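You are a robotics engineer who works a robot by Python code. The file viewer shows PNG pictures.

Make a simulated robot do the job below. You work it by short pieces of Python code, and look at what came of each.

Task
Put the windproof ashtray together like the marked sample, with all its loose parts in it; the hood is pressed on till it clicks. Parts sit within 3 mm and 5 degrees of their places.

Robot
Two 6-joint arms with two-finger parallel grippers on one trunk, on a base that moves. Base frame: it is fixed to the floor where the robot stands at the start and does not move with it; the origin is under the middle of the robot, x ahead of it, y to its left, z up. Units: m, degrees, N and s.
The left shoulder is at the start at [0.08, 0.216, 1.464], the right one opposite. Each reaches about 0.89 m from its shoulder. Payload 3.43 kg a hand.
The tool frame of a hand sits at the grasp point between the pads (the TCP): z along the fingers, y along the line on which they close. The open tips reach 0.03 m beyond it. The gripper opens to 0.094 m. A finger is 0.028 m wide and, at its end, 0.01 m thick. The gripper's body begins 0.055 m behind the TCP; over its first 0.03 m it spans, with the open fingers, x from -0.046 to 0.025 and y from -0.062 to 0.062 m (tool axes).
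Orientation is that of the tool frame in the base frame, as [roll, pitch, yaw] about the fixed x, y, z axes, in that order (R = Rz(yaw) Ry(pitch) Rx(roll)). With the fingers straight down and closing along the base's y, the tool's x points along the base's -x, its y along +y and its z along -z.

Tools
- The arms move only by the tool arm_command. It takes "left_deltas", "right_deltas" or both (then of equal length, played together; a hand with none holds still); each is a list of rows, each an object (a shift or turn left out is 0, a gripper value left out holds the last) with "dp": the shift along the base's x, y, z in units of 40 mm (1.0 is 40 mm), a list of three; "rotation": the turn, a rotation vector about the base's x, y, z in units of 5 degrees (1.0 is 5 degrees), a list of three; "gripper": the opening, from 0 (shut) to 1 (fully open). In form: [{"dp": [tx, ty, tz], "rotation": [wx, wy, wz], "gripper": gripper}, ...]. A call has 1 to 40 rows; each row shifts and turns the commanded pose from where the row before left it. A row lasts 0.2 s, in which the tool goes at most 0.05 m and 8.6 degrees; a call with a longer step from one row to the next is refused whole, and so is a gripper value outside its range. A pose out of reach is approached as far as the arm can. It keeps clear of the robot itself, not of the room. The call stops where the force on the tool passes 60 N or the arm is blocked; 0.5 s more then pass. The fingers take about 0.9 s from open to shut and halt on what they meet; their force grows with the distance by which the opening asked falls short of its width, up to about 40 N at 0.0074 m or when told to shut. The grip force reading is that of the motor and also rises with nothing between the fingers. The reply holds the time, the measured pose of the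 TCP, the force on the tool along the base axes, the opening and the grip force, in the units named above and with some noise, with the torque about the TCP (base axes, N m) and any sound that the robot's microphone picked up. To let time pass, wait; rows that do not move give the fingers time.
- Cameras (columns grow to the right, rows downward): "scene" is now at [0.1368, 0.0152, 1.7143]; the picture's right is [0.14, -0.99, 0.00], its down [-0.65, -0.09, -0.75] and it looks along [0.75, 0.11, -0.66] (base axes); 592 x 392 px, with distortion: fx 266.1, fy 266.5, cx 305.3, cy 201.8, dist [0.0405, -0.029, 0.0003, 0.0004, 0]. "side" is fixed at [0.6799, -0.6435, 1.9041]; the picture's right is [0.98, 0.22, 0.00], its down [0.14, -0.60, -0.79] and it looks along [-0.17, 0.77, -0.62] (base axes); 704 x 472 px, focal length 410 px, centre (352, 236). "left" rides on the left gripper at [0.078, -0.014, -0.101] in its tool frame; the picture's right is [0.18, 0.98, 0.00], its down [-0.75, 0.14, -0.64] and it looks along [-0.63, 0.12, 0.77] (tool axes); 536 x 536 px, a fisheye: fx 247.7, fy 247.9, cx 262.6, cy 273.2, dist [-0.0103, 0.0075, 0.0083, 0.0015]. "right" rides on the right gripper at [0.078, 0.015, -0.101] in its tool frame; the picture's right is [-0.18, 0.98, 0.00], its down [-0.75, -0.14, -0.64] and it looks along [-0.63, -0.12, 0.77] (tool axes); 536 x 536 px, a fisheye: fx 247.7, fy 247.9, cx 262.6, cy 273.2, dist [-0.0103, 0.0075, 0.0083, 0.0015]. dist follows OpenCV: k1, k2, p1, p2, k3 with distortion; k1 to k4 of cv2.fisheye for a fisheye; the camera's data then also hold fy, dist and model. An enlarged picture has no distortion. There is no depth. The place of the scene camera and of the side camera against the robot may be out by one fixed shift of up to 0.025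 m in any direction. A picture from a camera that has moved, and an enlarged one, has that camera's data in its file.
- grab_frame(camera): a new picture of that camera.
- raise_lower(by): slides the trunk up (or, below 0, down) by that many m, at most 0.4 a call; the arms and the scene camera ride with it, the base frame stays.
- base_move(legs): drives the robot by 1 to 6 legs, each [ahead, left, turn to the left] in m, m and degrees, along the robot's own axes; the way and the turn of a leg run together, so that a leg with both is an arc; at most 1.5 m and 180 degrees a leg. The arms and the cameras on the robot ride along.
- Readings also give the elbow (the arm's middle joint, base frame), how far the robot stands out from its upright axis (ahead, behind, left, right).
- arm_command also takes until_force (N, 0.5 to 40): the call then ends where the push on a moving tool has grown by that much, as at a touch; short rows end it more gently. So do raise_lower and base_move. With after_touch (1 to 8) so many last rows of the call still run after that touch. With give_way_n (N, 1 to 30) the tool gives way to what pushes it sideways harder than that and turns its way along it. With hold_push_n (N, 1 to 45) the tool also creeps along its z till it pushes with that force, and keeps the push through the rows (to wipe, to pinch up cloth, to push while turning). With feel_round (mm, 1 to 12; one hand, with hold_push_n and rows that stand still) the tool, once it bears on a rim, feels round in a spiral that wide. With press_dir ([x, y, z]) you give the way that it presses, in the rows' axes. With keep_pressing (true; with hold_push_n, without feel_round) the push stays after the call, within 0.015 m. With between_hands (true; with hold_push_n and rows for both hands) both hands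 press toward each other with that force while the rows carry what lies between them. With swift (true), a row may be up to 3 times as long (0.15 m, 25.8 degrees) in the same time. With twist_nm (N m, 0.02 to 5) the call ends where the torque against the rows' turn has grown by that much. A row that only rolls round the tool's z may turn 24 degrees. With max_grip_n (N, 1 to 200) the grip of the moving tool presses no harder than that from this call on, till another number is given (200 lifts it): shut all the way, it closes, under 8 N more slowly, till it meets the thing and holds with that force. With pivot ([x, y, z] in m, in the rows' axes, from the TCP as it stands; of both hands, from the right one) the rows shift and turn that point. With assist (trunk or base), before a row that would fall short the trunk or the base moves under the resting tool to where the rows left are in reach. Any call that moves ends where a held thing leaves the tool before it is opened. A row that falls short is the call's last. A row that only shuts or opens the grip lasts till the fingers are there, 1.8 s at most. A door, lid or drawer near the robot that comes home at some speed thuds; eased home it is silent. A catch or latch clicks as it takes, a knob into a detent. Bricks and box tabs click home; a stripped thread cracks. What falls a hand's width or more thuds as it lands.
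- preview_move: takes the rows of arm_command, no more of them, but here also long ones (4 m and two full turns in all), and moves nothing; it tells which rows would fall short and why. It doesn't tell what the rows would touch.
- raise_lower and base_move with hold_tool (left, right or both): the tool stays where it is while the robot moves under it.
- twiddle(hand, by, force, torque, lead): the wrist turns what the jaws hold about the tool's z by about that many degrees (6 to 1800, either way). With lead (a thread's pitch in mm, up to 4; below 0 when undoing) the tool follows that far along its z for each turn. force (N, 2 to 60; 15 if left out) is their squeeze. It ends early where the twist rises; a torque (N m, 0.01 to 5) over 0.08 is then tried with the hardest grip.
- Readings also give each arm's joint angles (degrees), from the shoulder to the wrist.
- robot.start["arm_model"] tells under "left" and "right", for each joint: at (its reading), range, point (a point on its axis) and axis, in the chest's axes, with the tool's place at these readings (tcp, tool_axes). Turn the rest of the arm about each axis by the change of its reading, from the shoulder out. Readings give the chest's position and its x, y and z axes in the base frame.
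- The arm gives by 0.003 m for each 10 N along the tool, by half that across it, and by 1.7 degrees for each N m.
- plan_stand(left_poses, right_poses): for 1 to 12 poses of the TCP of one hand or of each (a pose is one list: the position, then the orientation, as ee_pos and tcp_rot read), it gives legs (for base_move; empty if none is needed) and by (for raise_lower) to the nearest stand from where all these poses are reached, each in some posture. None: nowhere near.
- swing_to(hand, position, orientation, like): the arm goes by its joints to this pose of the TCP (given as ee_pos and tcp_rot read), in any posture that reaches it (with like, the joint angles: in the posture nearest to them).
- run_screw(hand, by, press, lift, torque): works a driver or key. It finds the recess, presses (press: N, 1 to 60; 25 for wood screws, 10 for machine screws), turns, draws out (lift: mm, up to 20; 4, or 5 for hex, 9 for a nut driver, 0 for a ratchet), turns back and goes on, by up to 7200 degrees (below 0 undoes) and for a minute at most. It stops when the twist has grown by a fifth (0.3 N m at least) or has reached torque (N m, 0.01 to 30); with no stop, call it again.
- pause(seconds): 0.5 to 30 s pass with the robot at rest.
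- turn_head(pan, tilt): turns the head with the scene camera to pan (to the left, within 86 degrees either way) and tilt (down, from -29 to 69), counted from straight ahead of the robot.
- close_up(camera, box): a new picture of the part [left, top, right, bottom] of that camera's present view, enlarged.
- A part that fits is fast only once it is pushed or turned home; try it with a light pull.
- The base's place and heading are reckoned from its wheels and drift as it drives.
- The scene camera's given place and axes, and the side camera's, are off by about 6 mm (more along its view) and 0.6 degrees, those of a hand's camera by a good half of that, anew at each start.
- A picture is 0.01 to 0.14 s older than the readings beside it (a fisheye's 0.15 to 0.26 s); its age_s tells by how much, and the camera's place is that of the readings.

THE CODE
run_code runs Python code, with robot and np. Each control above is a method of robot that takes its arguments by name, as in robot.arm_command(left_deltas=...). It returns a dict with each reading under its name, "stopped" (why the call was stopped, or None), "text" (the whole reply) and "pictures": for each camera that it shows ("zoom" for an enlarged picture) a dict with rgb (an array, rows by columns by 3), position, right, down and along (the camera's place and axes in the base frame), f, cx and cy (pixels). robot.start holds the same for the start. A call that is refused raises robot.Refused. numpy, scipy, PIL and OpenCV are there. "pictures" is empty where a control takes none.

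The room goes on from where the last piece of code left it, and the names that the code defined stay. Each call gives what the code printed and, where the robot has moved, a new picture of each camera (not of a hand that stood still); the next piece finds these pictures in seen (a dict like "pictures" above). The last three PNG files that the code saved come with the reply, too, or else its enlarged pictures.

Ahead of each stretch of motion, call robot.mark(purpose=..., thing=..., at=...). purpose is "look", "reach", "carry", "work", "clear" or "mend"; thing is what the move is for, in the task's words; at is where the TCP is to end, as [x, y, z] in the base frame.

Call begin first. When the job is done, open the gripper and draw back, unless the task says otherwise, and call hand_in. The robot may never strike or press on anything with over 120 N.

Request:
begin()

```text
The code runs in /workdir/runs/start0.
clock: 0.0
left_ee_pos: [0.4709, 0.3255, 0.9989]
left_tcp_rot: [180.0, 0.1, 180.0]
left_wrist_force: [0.0, -0.5, -0.3]
left_torque: [0.01, -0.05, 0.0]
left_finger_gap: 0.0937
left_grasp_force: 0.1
left_joint angles: [15.7, 9.9, 0.0, 103.4, 0.0, -113.3, -15.7]
left_elbow: [0.1746, 0.2403, 1.1141]
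right_ee_pos: [0.4477, -0.1121, 1.0003]
right_tcp_rot: [-179.9, 0.1, -180.0]
right_wrist_force: [-0.8, -0.4, 1.0]
right_torque: [-0.01, 0.02, 0.02]
right_finger_gap: 0.0942
right_grasp_force: 0.0
right_joint angles: [-15.9, 6.3, 0.0, 108.0, 0.0, -114.3, 15.8]
right_elbow: [0.1558, -0.1957, 1.1091]
trunk travel left (down, up): [-0.795, 0.045]
robot x, y, heading: [0.0014, -0.0042, -0.1]
stands out: [0.518, 0.332, 0.387, 0.304]
chest position: [0.0, -0.0004, 1.4642]
chest axes: [[1.0, 0.0, -0.0002], [0.0, 1.0, 0.0], [0.0002, 0.0, 1.0]]
head pan, tilt: [8.0, 41.1]
at 0 s; pictures: scene, right, left, side
```

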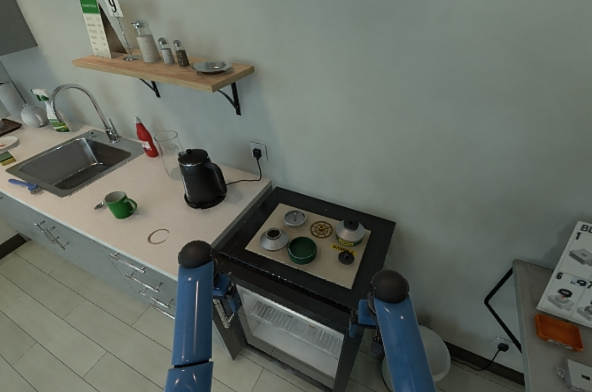

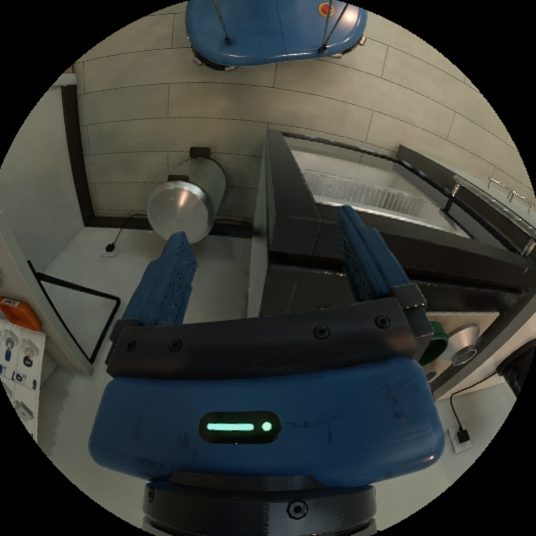

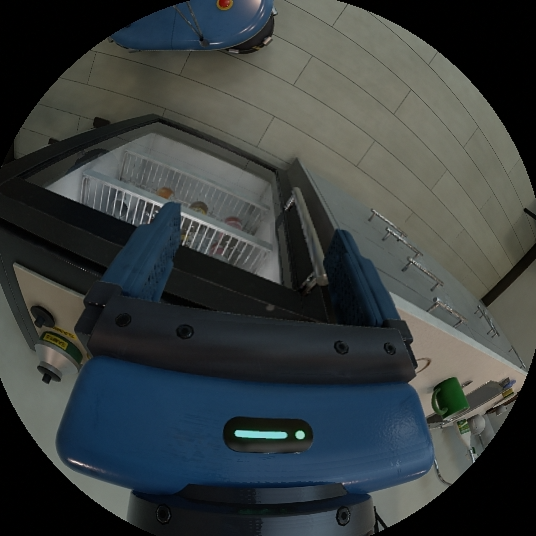

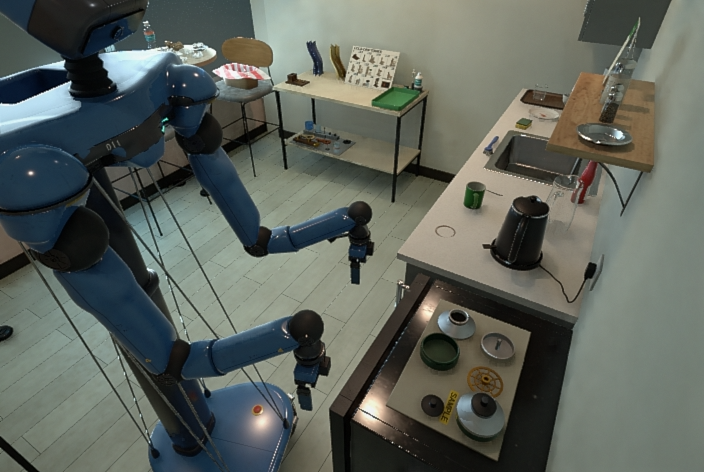

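```python
from PIL import Image
import json
def save(p,name):
    Image.fromarray(np.asarray(p['rgb']).astype(np.uint8)).save(name)
a=robot.close_up(camera="scene",box=[240,190,380,295]); print(a['text'])
za=a['pictures']['zoom']; save(za,'a.png')
b=robot.close_up(camera="side",box=[385,295,545,470]);
zb=b['pictures']['zoom']; save(zb,'b.png')
for z in (za,zb):
    print({k:v for k,v in z.items() if k!='rgb'}, z['rgb'].shape)
print(robot.start.keys())
print(robot.start['arm_model'])
for k,z in robot.start['pictures'].items():
    print(k,{k:v for k,v in z.items() if k!='rgb'})
```

```text
3.76 times; it has an f, cx and cy of its own
{'position': array([0.1368, 0.0152, 1.7143]), 'right': array([ 0.1399, -0.9902,  0.    ]), 'down': array([-0.651 , -0.092 , -0.7534]), 'along': array([ 0.746 ,  0.1054, -0.6575]), 'f': 1000.1, 'cx': 278.5, 'cy': 44.1, 'age_s': 0.03} (393, 592, 3)
{'position': array([ 0.6799, -0.6435,  1.9041]), 'right': array([0.9754, 0.2206, 0.    ]), 'down': array([ 0.1358, -0.6004, -0.7881]), 'along': array([-0.1739,  0.7687, -0.6156]), 'f': 1106.2, 'cx': 47.2, 'cy': -159.1, 'age_s': 0.031} (472, 704, 3)
dict_keys(['stopped', 'text', 'clock', 'left_ee_pos', 'left_tcp_rot', 'left_wrist_force', 'left_torque', 'left_finger_gap', 'left_grasp_force', 'left_joint angles', 'left_elbow', 'right_ee_pos', 'right_tcp_rot', 'right_wrist_force', 'right_torque', 'right_finger_gap', 'right_grasp_force', 'right_joint angles', 'right_elbow', 'trunk travel left (down, up)', 'robot x, y, heading', 'stands out', 'chest position', 'chest axes', 'head pan, tilt', 'pictures', 'arm_model'])
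{'left': {'at': [15.67, 9.88, 0.0, 103.42, 0.0, -113.3, -15.66], 'range': [[-107.0, 107.0], [-66.0, 124.0], [0.0, 0.0], [2.0, 147.0], [-164.0, 164.0], [-115.0, 115.0], [-172.0, 172.0]], 'point': [[0.0797, 0.2156, 0.1021], [0.0797, 0.2156, 0.0002], [0.0977, 0.2206, -0.1069], [0.1748, 0.2422, -0.3505], [0.2787, 0.2714, -0.3442], [0.4697, 0.3249, -0.2588], [0.4697, 0.3249, -0.3288]], 'axis': [[-0.0002, 0.0, 1.0], [0.27, -0.9629, 0.0], [0.0, 0.0, 0.0], [0.27, -0.9629, 0.0], [-0.8842, -0.248, -0.3958], [0.27, -0.9628, 0.0], [-0.0001, -0.0001, 1.0]], 'slides': [False, False, False, False, False, False, False], 'tcp': [0.4697, 0.3249, -0.4638], 'tool_axes': [[-1.0, 0.0, -0.0001], [0.0, 1.0, 0.0001], [0.0001, 0.0001, -1.0]]}, 'right': {'at': [-15.86, 6.32, 0.0, 108.02, -0.04, -114.31, 15.81], 'range': [[-107.0, 107.0], [-66.0, 124.0], [0.0, 0.0], [2.0, 147.0], [-164.0, 164.0], [-115.0, 115.0], [-172.0, 172.0]], 'point': [[0.0797, -0.2157, 0.1021], [0.0797, -0.2157, 0.0002], [0.0912, -0.2124, -0.1078], [0.1536, -0.1947, -0.3559], [0.2573, -0.1652, -0.3477], [0.4465, -0.1115, -0.2587], [0.4466, -0.1115, -0.3287]], 'axis': [[0.0002, 0.0, -1.0], [0.2733, -0.9619, 0.0], [0.0, 0.0, 0.0], [0.2733, -0.9619, 0.0], [0.8763, 0.249, 0.4124], [0.2731, -0.962, 0.0006], [0.0009, -0.0004, -1.0]], 'slides': [False, False, False, False, False, False, False], 'tcp': [0.4467, -0.1115, -0.4637], 'tool_axes': [[-1.0, -0.0006, -0.0009], [-0.0006, 1.0, -0.0004], [0.0009, -0.0004, -1.0]]}}
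scene {'position': array([0.1368, 0.0152, 1.7143]), 'right': array([ 0.1399, -0.9902,  0.    ]), 'down': array([-0.651 , -0.092 , -0.7534]), 'along': array([ 0.746 ,  0.1054, -0.6575]), 'f': 266.1, 'cx': 305.3, 'cy': 201.8, 'fy': 266.5, 'dist': array([ 0.0405, -0.029 ,  0.0003,  0.0004,  0.    ]), 'model': 'radial', 'age_s': 0.03}
right {'position': array([ 0.3694, -0.0968,  1.1   ]), 'right': array([1.821e-01, 9.833e-01, 1.000e-04]), 'down': array([ 0.7529, -0.1395,  0.6433]), 'along': array([ 0.6326, -0.117 , -0.7656]), 'f': 247.7, 'cx': 262.6, 'cy': 273.2, 'fy': 247.9, 'dist': array([-0.0103,  0.0075,  0.0083,  0.0015]), 'model': 'fisheye', 'age_s': 0.211}
left {'position': array([0.393 , 0.311 , 1.1007]), 'right': array([-0.185 ,  0.9827,  0.0015]), 'down': array([0.7544, 0.141 , 0.6412]), 'along': array([ 0.6299,  0.1198, -0.7674]), 'f': 247.7, 'cx': 262.6, 'cy': 273.2, 'fy': 247.9, 'dist': array([-0.0103,  0.0075,  0.0083,  0.0015]), 'model': 'fisheye', 'age_s': 0.208}
side {'position': array([ 0.6799, -0.6435,  1.9041]), 'right': array([0.9754, 0.2206, 0.    ]), 'down': array([ 0.1358, -0.6004, -0.7881]), 'along': array([-0.1739,  0.7687, -0.6156]), 'f': 410.2, 'cx': 352.0, 'cy': 236.0, 'age_s': 0.031}
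at 0 s; pictures: a.png, b.png
```

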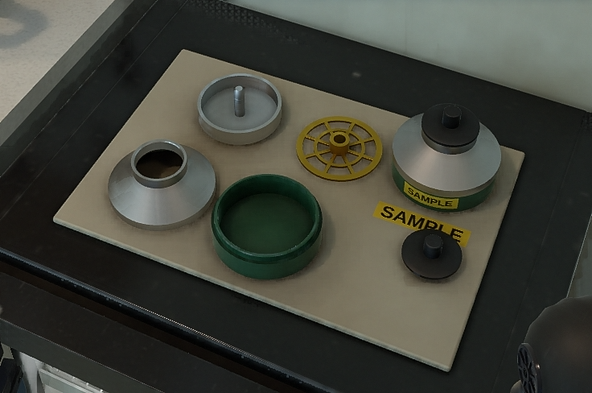

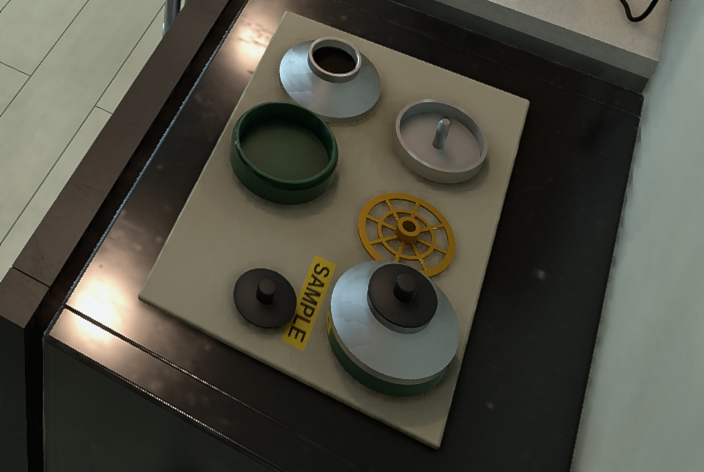

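```python
def zoom(cam,cx,cy,w):
    ar={'scene':392/592,'side':472/704,'left':1,'right':1}[cam]
    r=robot.close_up(camera=cam,box=[cx-w/2,cy-w*ar/2,cx+w/2,cy+w*ar/2])
    return r['pictures']['zoom']
Z={}
sc={'hood':(274,239),'bowl':(302,250),'liner':(295,218),'grate':(321,229),'sample':(349,232),'cap':(346,258)}
sd={'hood':(456,324),'bowl':(439,351),'liner':(497,347),'grate':(485,381),'sample':(481,416),'cap':(432,405)}
for k in sc:
    Z['scene',k]=zoom('scene',*sc[k],64)
    Z['side',k]=zoom('side',*sd[k],90)
def mosaic(ims,name,cols=2):
    h=max(i.shape[0] for i in ims); w=max(i.shape[1] for i in ims)
    rows=(len(ims)+cols-1)//cols
    M=np.zeros((rows*h,cols*w,3),np.uint8)
    for n,i in enumerate(ims):
        M[(n//cols)*h:(n//cols)*h+i.shape[0],(n%cols)*w:(n%cols)*w+i.shape[1]]=i
    Image.fromarray(M).save(name)
mosaic([Z['scene',k]['rgb'] for k in sc],'a.png')
mosaic([Z['side',k]['rgb'] for k in sc],'b.png')
for k,z in Z.items(): print(k,z['f'],z['cx'],z['cy'],z['rgb'].shape)
```

```text
('scene', 'hood') 2466.7 585.5 -147.5 (393, 592, 3)
('side', 'hood') 3205.2 -460.7 -451.7 (472, 704, 3)
('scene', 'bowl') 2463.3 326.2 -248.5 (393, 592, 3)
('side', 'bowl') 3205.2 -327.9 -662.7 (472, 704, 3)
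('scene', 'liner') 2463.3 390.8 46.3 (393, 592, 3)
('side', 'liner') 3205.2 -781.1 -631.4 (472, 704, 3)
('scene', 'grate') 2463.3 151.0 -55.0 (393, 592, 3)
('side', 'grate') 3205.2 -687.3 -897.1 (472, 704, 3)
('scene', 'sample') 2470.1 -108.6 -83.3 (393, 592, 3)
('side', 'sample') 3205.2 -656.1 -1170.6 (472, 704, 3)
('scene', 'cap') 2470.1 -80.3 -323.0 (393, 592, 3)
('side', 'cap') 3205.2 -273.2 -1084.7 (472, 704, 3)
at 0 s; pictures: a.png, b.png
```

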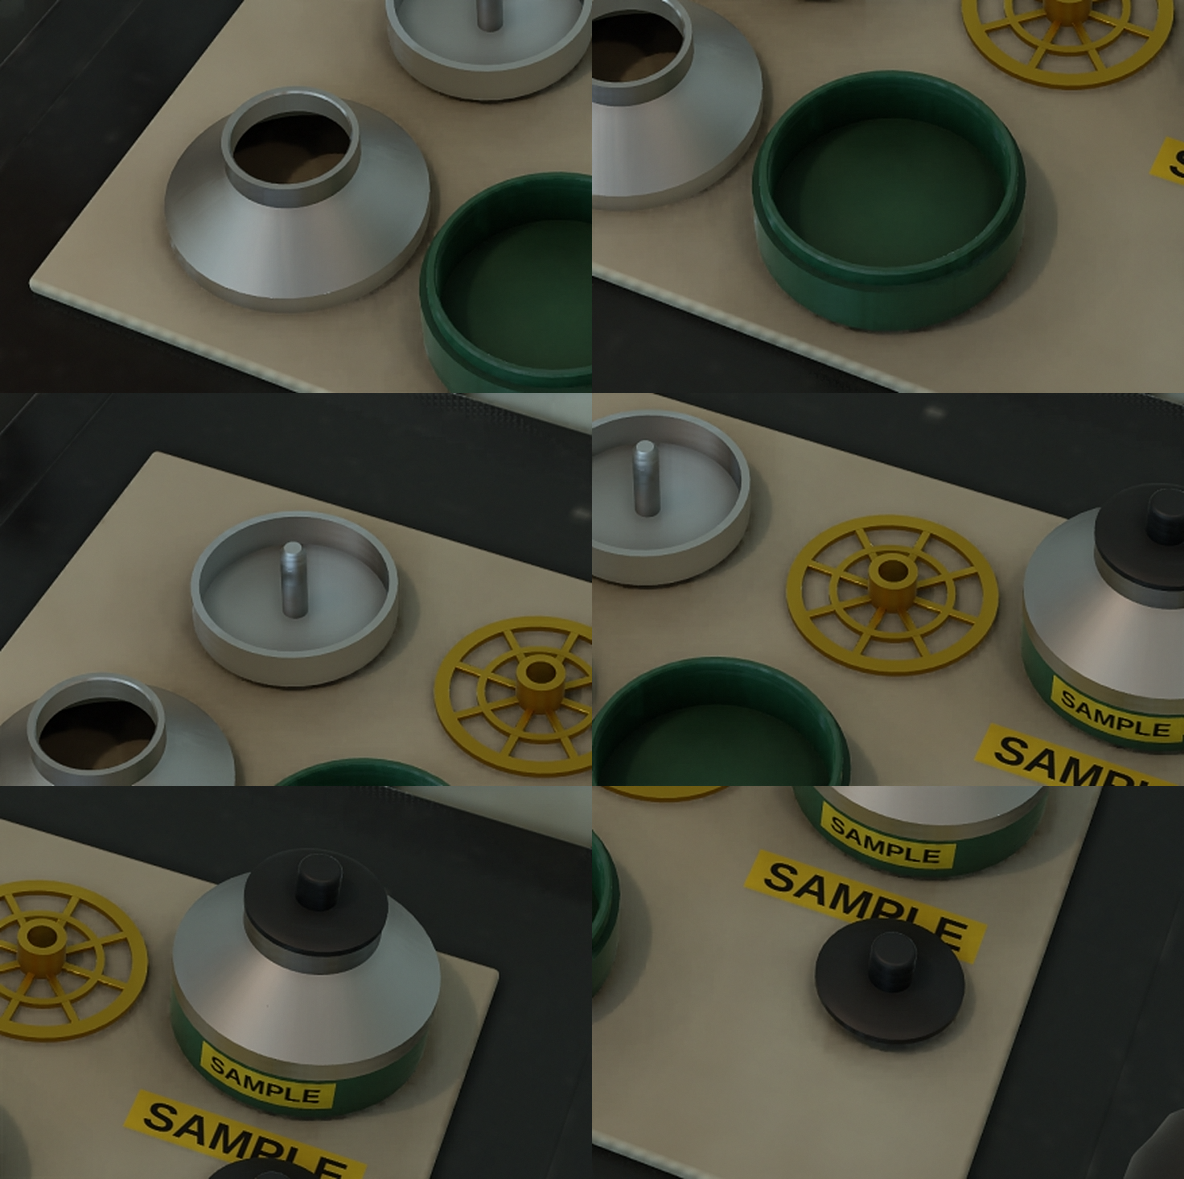

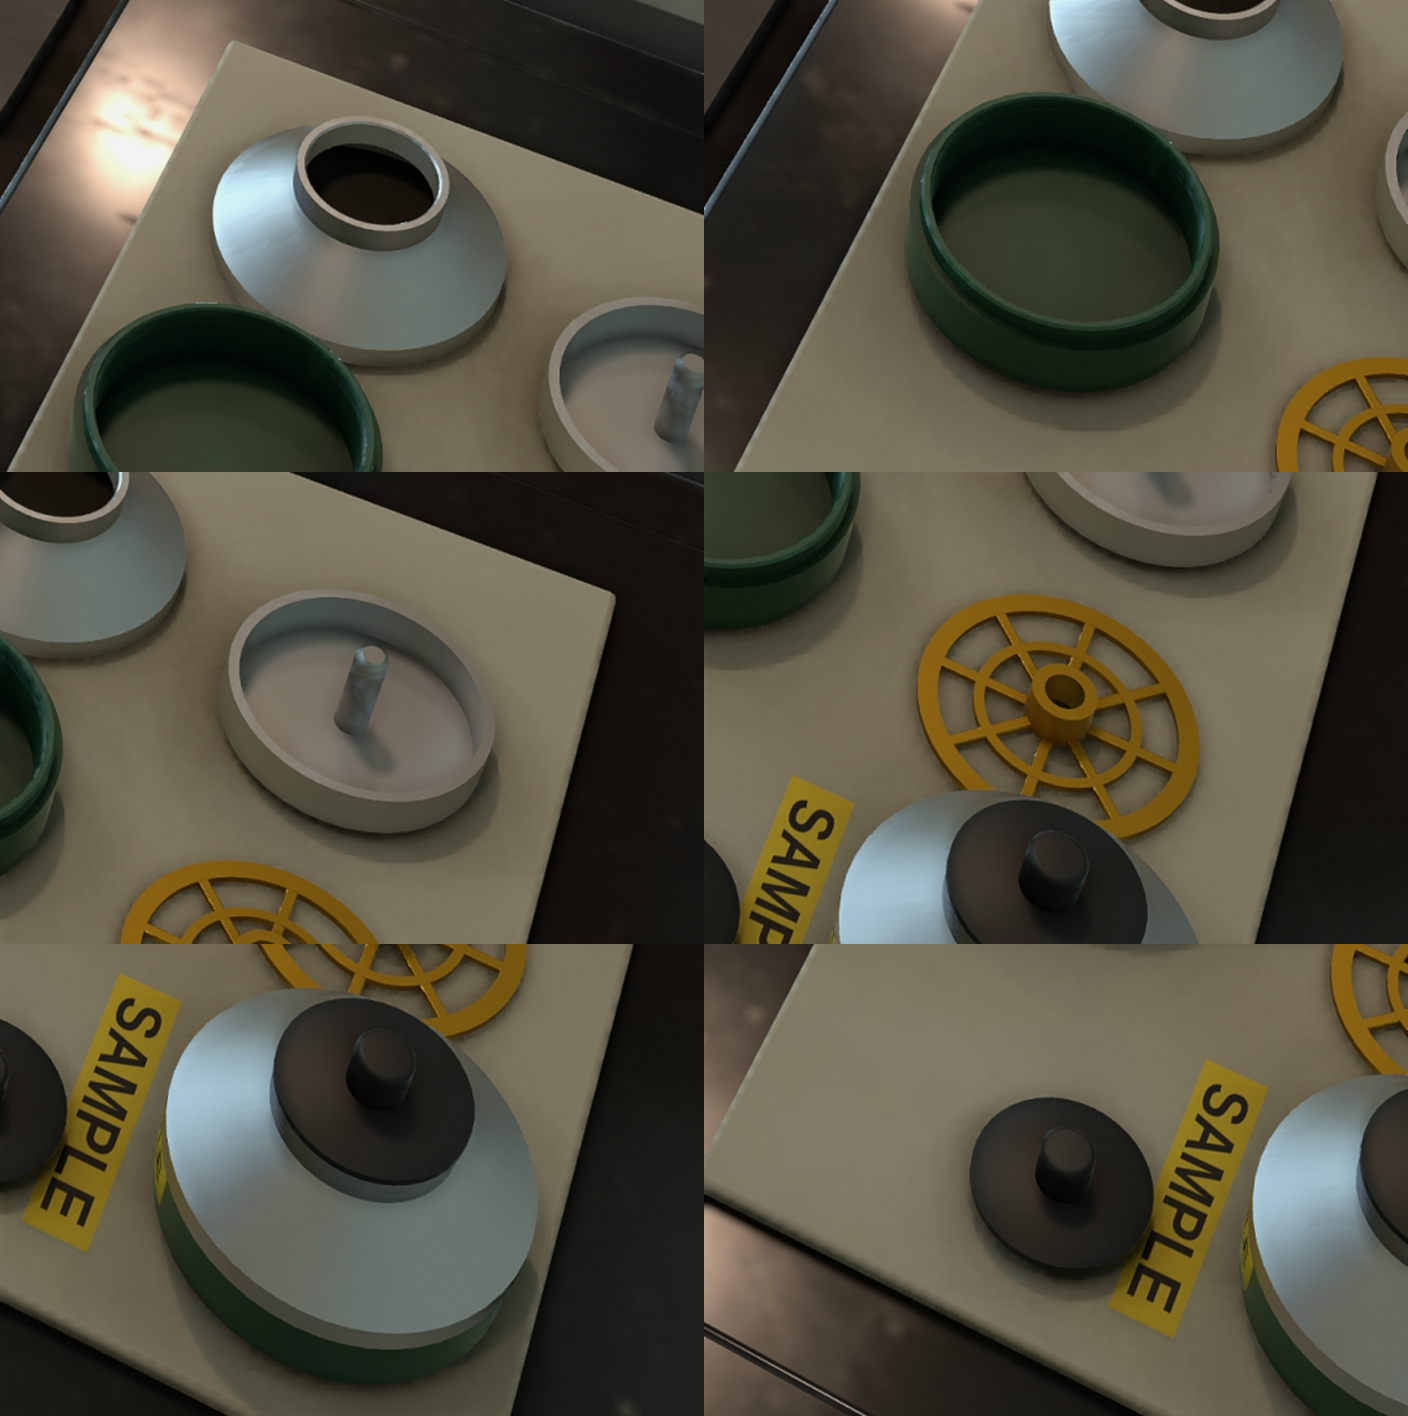

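```python
import cv2
from scipy.optimize import least_squares
from scipy.spatial.transform import Rotation as Rot
def ray(z,u,v):
    d=z['along']+z['right']*(u-z['cx'])/z['f']+z['down']*(v-z['cy'])/z['f']
    return np.array(z['position']),d/np.linalg.norm(d)
def proj(z,P):
    P=np.atleast_2d(P)-z['position']
    w=P@z['along']
    return np.stack([z['cx']+z['f']*(P@z['right'])/w, z['cy']+z['f']*(P@z['down'])/w],-1)
def tri(*rays):
    A=np.zeros((3,3));b=np.zeros(3)
    for o,d in rays:
        M=np.eye(3)-np.outer(d,d);A+=M;b+=M@o
    P=np.linalg.solve(A,b)
    return P,[ (np.eye(3)-np.outer(d,d))@(P-o) for o,d in rays]
pts={'post':('liner',(293,155),(372,184)),'hub':('grate',(301,177),(361,218)),'capknob':('cap',(301,162),(363,206)),'sampleknob':('sample',(320,83),(385,110)),'neck':('hood',(291,139),(373,174)),'c1':('hood',(30,284),(233,41)),'c2':('liner',(156,59),(615,124)),'bowlrim':('bowl',(297,172),(359,211))}
np.set_printoptions(precision=4,suppress=True)
for k,(n,p,q) in pts.items():
    P,e=tri(ray(Z['scene',n],*p),ray(Z['side',n],*q)); print(k,P,e[0])
```

```text
post [0.9278 0.1717 0.9469] [0.0002 0.0002 0.0002]
hub [0.8925 0.055  0.9204] [0.0001 0.0001 0.0001]
capknob [ 0.7576 -0.0486  0.9322] [-0.0002 -0.0002 -0.0002]
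sampleknob [ 0.8721 -0.0583  0.9974] [-0. -0. -0.]
neck [0.811  0.2355 0.9479] [0.0008 0.001  0.001 ]
c1 [0.7575 0.3388 0.9017] [0.0013 0.0015 0.0015]
c2 [1.0334 0.2605 0.9018] [0.0003 0.0003 0.0004]
bowlrim [0.7636 0.1159 0.9367] [0.0003 0.0003 0.0003]
at 0 s; pictures: none, as the robot has not moved
```

```python
from scipy.ndimage import map_coordinates, gaussian_filter
def circ(c,z,r,a0=0,a1=360,n=120):
    t=np.radians(np.linspace(a0,a1,n))
    return np.stack([c[0]+r*np.cos(t),c[1]+r*np.sin(t),np.full(n,z)],-1)
def overlay(z,curves,s=2,gain=1.3,pj=None):
    pj=pj or proj
    im=cv2.resize(np.clip(z['rgb'].astype(float)*gain,0,255).astype(np.uint8),None,fx=s,fy=s,interpolation=cv2.INTER_CUBIC)
    for C in curves:
        for p in pj(z,C):
            q=((p+0.5)*s-0.5)
            if np.all(np.abs(q)<1e4): cv2.circle(im,(int(round(q[0])),int(round(q[1]))),1,(255,0,0),-1)
    return im
def up(z,s=2,gain=1.4):
    return overlay(z,[],s,gain)
mosaic([up(Z['scene','bowl'],2,2),up(Z['side','bowl'],2,2)],'a.png',1)
mosaic([up(Z['scene','liner']),up(Z['side','liner'])],'b.png',1)
mosaic([up(Z['scene','hood']),up(Z['side','hood'])],'c.png',1)
```

```text
at 0 s; pictures: a.png, b.png, c.png
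```

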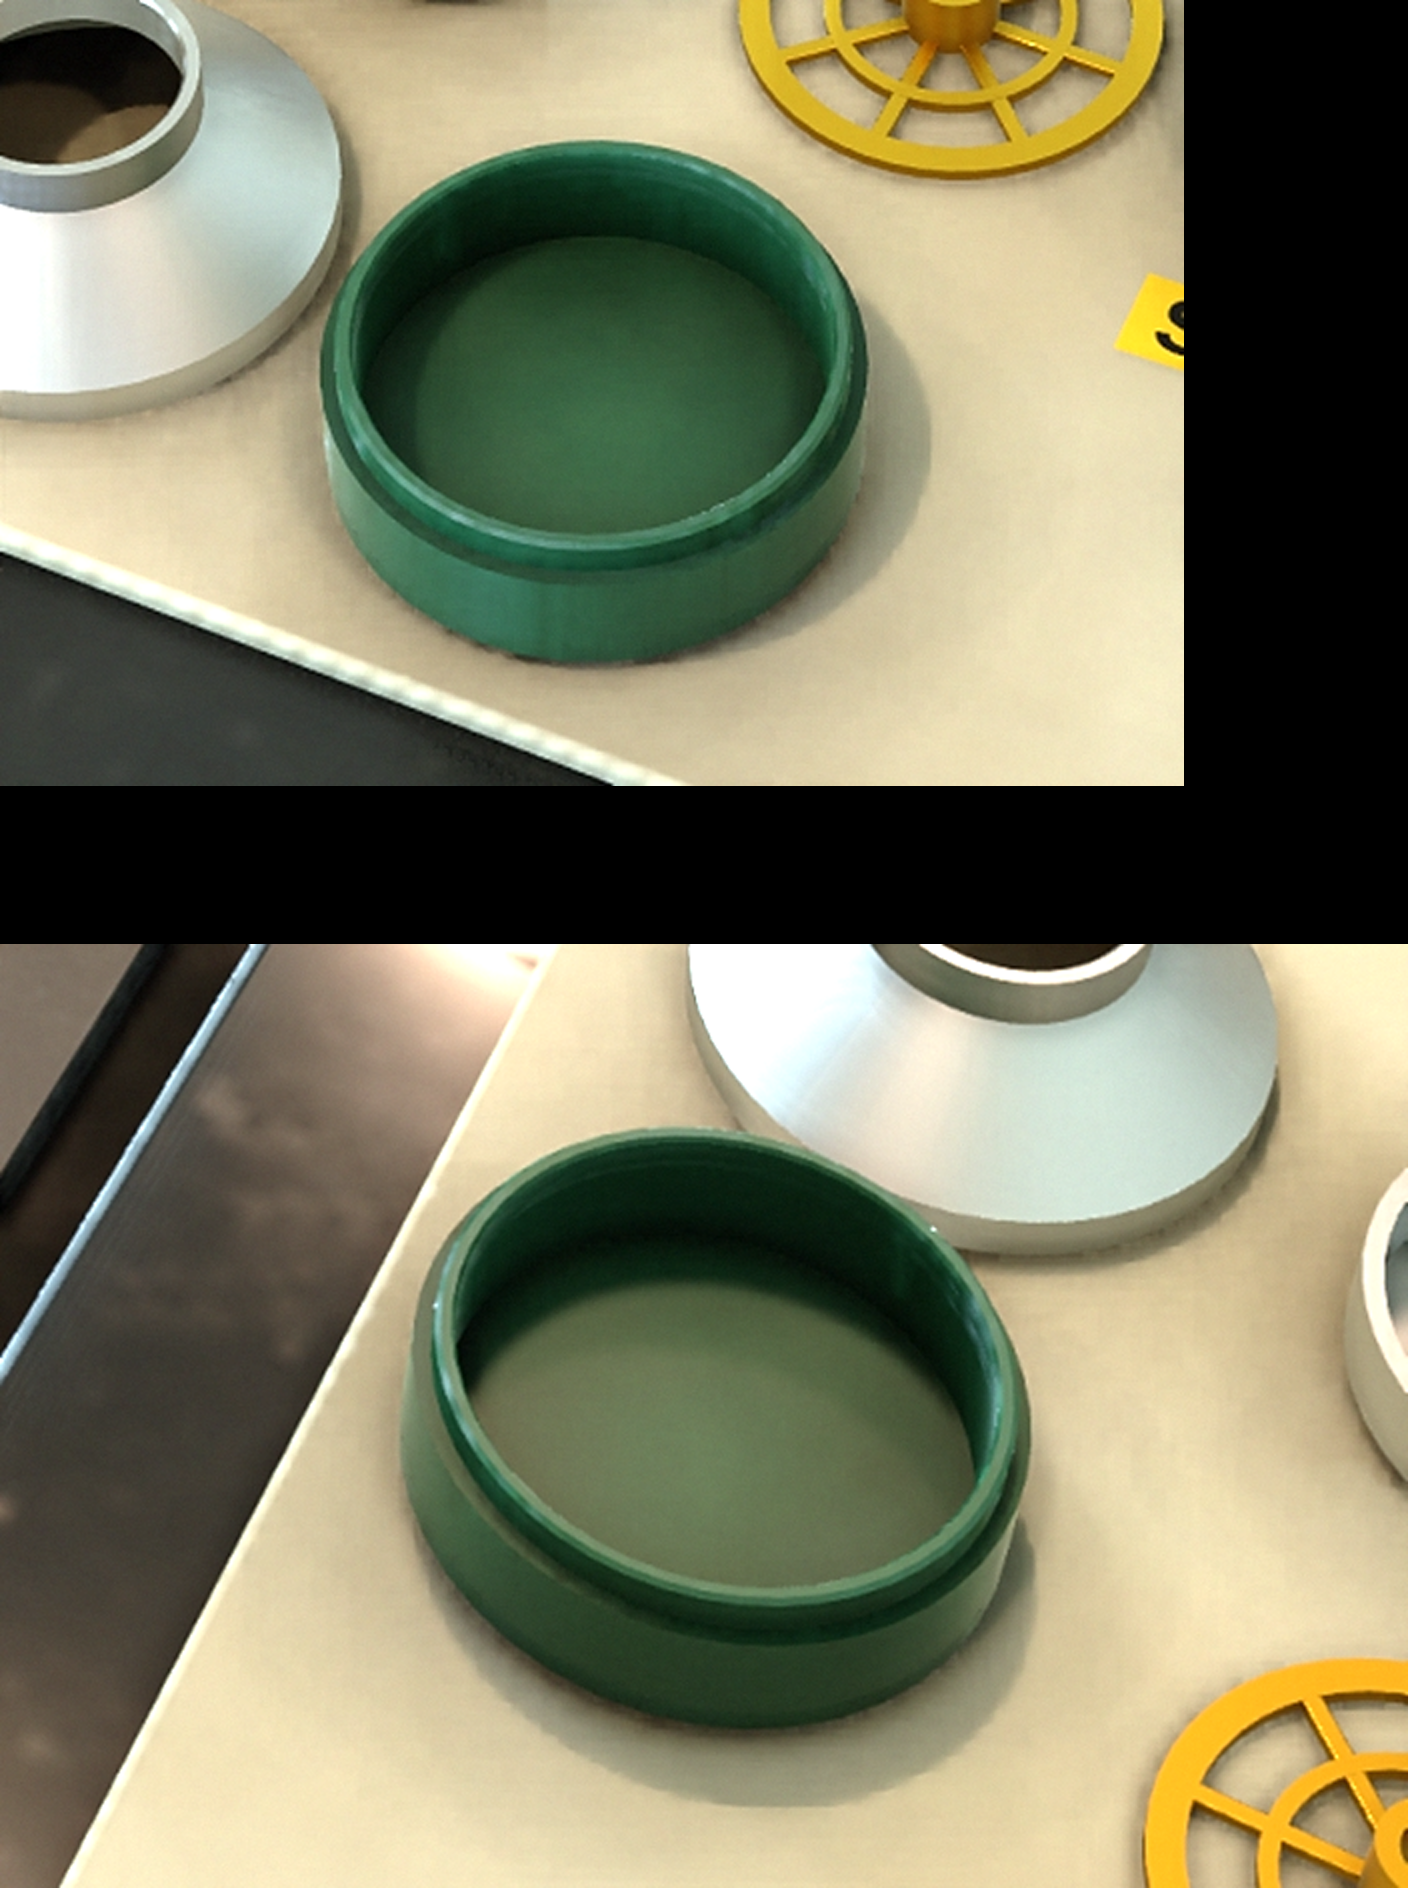

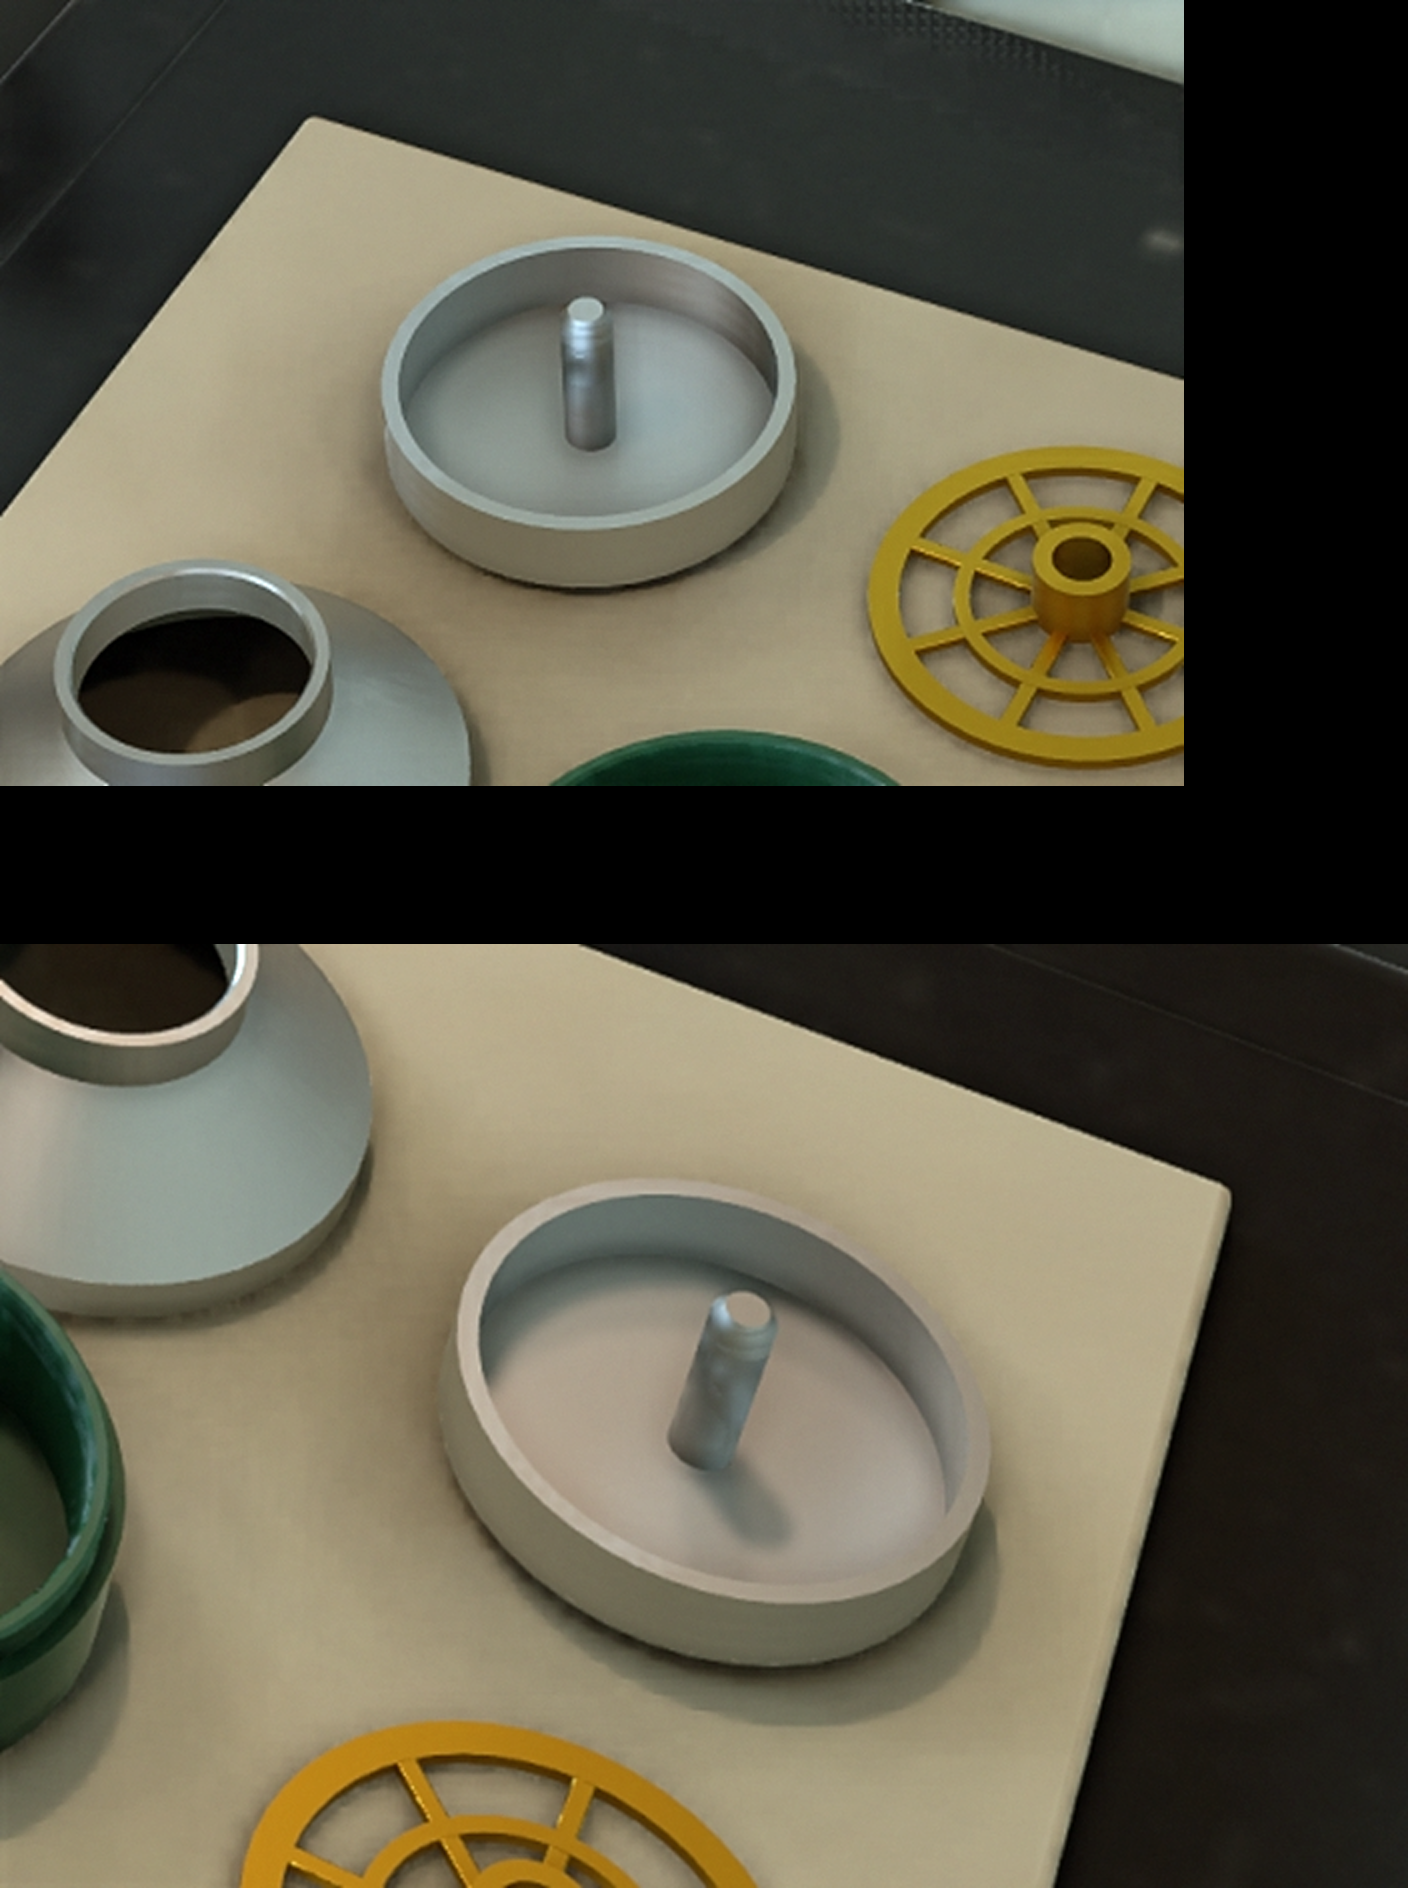

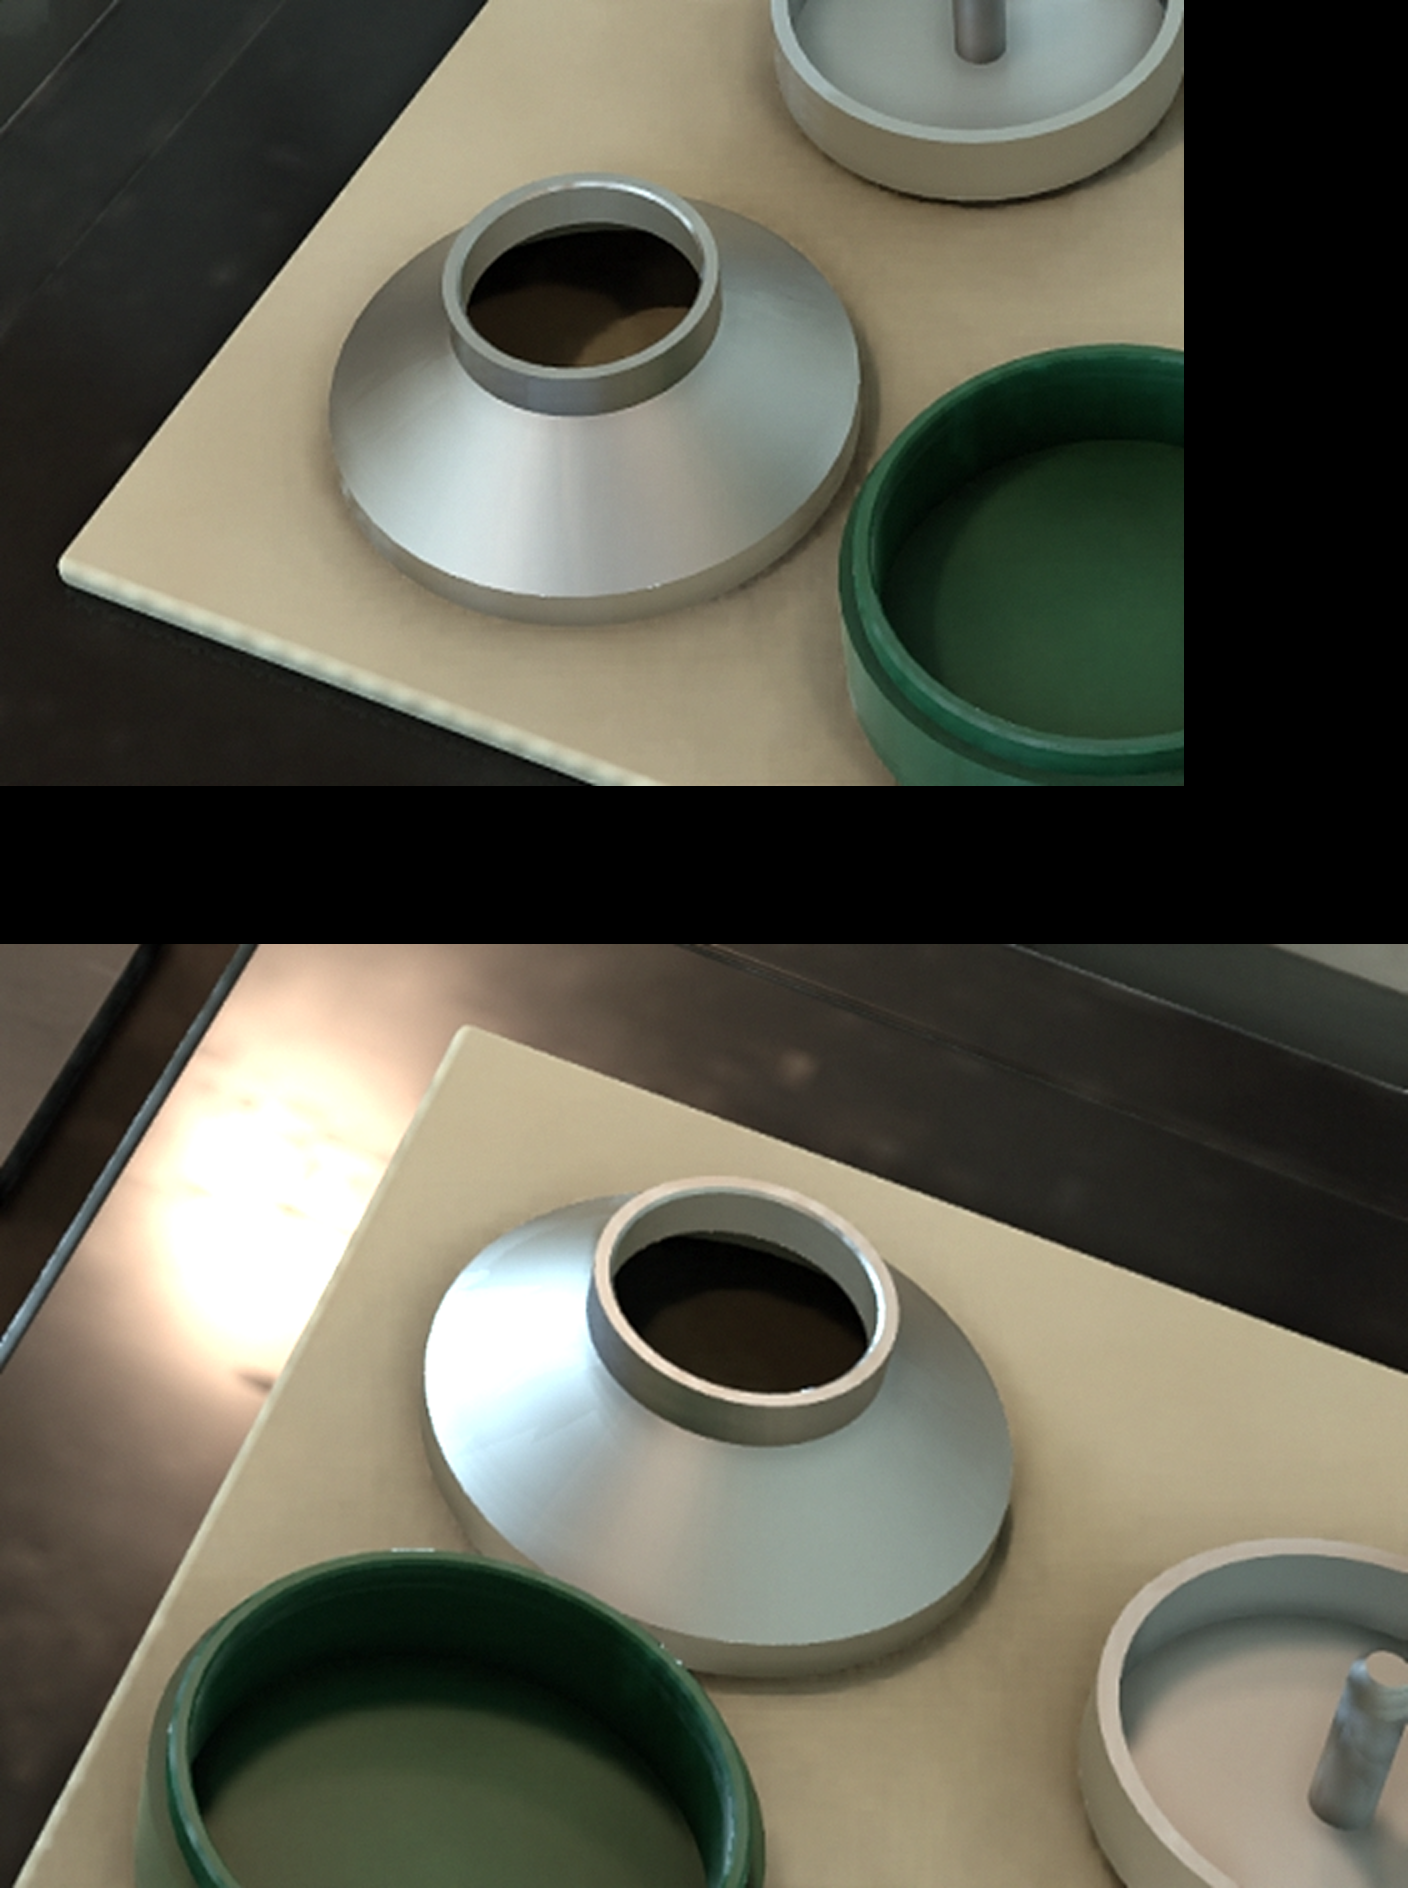

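```python
def onplane(z,uv,h):
    out=[]
    for u,v in uv:
        o,d=ray(z,u,v); out.append(o+d*(h-o[2])/d[2])
    return np.array(out)
def S(p): return (np.array(p,float)+.5)/2-.5
def D(p): return (np.array(p,float)-[0,944]+.5)/2-.5
def fitpart(name,c0,circles):
    # circles: list of (label,z0,r0,scenepts,sidepts, fixr)
    def res(x):
        out=[]
        for i,(l,z0,r0,ps,pd) in enumerate(circles):
            h,r=x[3+2*i],x[4+2*i]
            for cam,p,sg in (('scene',S(ps) if ps else None,1),('side',D(pd) if pd else None,-1)):
                if p is None: continue
                z=dict(Z[cam,name]); z['position']=z['position']+sg*x[2]*np.array([.53,.6,.6])
                P=onplane(z,p,h); out+=list(np.linalg.norm(P[:,:2]-x[:2],axis=1)-r)
        return np.array(out)
    x0=list(c0)+[0]+[v for c in circles for v in c[1:3]]
    s=least_squares(res,x0)
    print(name,s.x[:3],'rms',np.sqrt(np.mean(s.fun**2)).round(5))
    for i,c in enumerate(circles): print('   ',c[0],'z %.4f r %.4f'%(s.x[3+2*i],s.x[4+2*i]))
    return s.x
fitpart('liner',(.928,.172),[
 ('rim out',.92,.047,[(382,385),(590,236),(797,378),(590,529),(440,281),(740,483)],[(457,1335),(650,1178),(990,1450),(795,1603),(600,1548)]),
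 ('rim in',.92,.044,[(399,385),(590,247),(779,378),(590,517)],[(478,1338),(660,1194),(968,1445),(790,1586)]),
 ('bottom',.90,.047,[(388,465),(590,587),(790,470),(480,564),(700,560)],[(442,1420),(770,1666),(950,1570),(550,1589)]),
 ('post top',.947,.004,[(568,310),(603,310),(585,297),(585,322)],[(727,1309),(770,1311),(748,1293),(750,1328)]),
 ('post base',.905,.006,[(565,433),(590,451),(616,433)],[(668,1440),(708,1470),(735,1455)]),
])
fitpart('hood',(.811,.2355),[
 ('neck top out',.948,.029,[(443,283),(590,173),(719,268),(570,378)],[(593,1272),(725,1176),(899,1310),(770,1406)]),
 ('neck top in',.948,.026,[(458,283),(590,183),(704,268),(570,367)],[(609,1272),(725,1187),(883,1310),(770,1394)]),
 ('neck base',.938,.029,[(450,340),(575,416),(720,320)],[(588,1315),(765,1445),(880,1385)]),
 ('skirt top',.91,.057,[(330,410),(570,597),(860,380),(400,537),(760,545)],[(424,1375),(770,1644),(1012,1465),(550,1575)]),
 ('skirt bottom',.902,.057,[(570,626),(760,578),(400,568),(850,460)],[(770,1678),(1003,1535),(900,1653),(470,1540)]),
])
fitpart('bowl',(.7636,.116),[
 ('rim out',.937,.053,[(336,350),(595,140),(852,345),(590,551)],[(436,1320),(675,1127),(1012,1420),(770,1606)]),
 ('rim in',.937,.049,[(353,350),(595,153),(836,345),(590,535)],[(455,1325),(675,1140),(995,1420),(770,1589)]),
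 ('step out',.93,.057,[(320,375),(590,586),(869,370)],[(414,1335),(770,1645),(1031,1440)]),
 ('bottom',.902,.057,[(330,490),(590,663),(858,490),(440,625),(760,620)],[(402,1460),(750,1728),(990,1610),(520,1645)]),
 ('floor',.905,.049,[(595,236),(450,277),(740,273),(380,355)],[]),
])
mosaic([up(Z['scene','grate']),up(Z['side','grate'])],'a.png',1)
mosaic([up(Z['scene','cap'],2,2.5),up(Z['side','cap'],2,2.5)],'b.png',1)
mosaic([up(Z['scene','sample'],2,2),up(Z['side','sample'],2,2)],'c.png',1)
```

```text
liner [0.9282 0.1719 0.0005] rms 0.00024
    rim out z 0.9255 r 0.0477
    rim in z 0.9255 r 0.0437
    bottom z 0.9064 r 0.0471
    post top z 0.9472 r 0.0040
    post base z 0.9079 r 0.0060
hood [0.8109 0.2352 0.0013] rms 0.00044
    neck top out z 0.9494 r 0.0288
    neck top in z 0.9494 r 0.0258
    neck base z 0.9376 r 0.0286
    skirt top z 0.9134 r 0.0564
    skirt bottom z 0.9039 r 0.0568
bowl [0.7643 0.1162 0.0009] rms 0.00033
    rim out z 0.9386 r 0.0520
    rim in z 0.9388 r 0.0487
    step out z 0.9315 r 0.0554
    bottom z 0.9069 r 0.0555
    floor z 0.9146 r 0.0471
at 0 s; pictures: a.png, b.png, c.png
```

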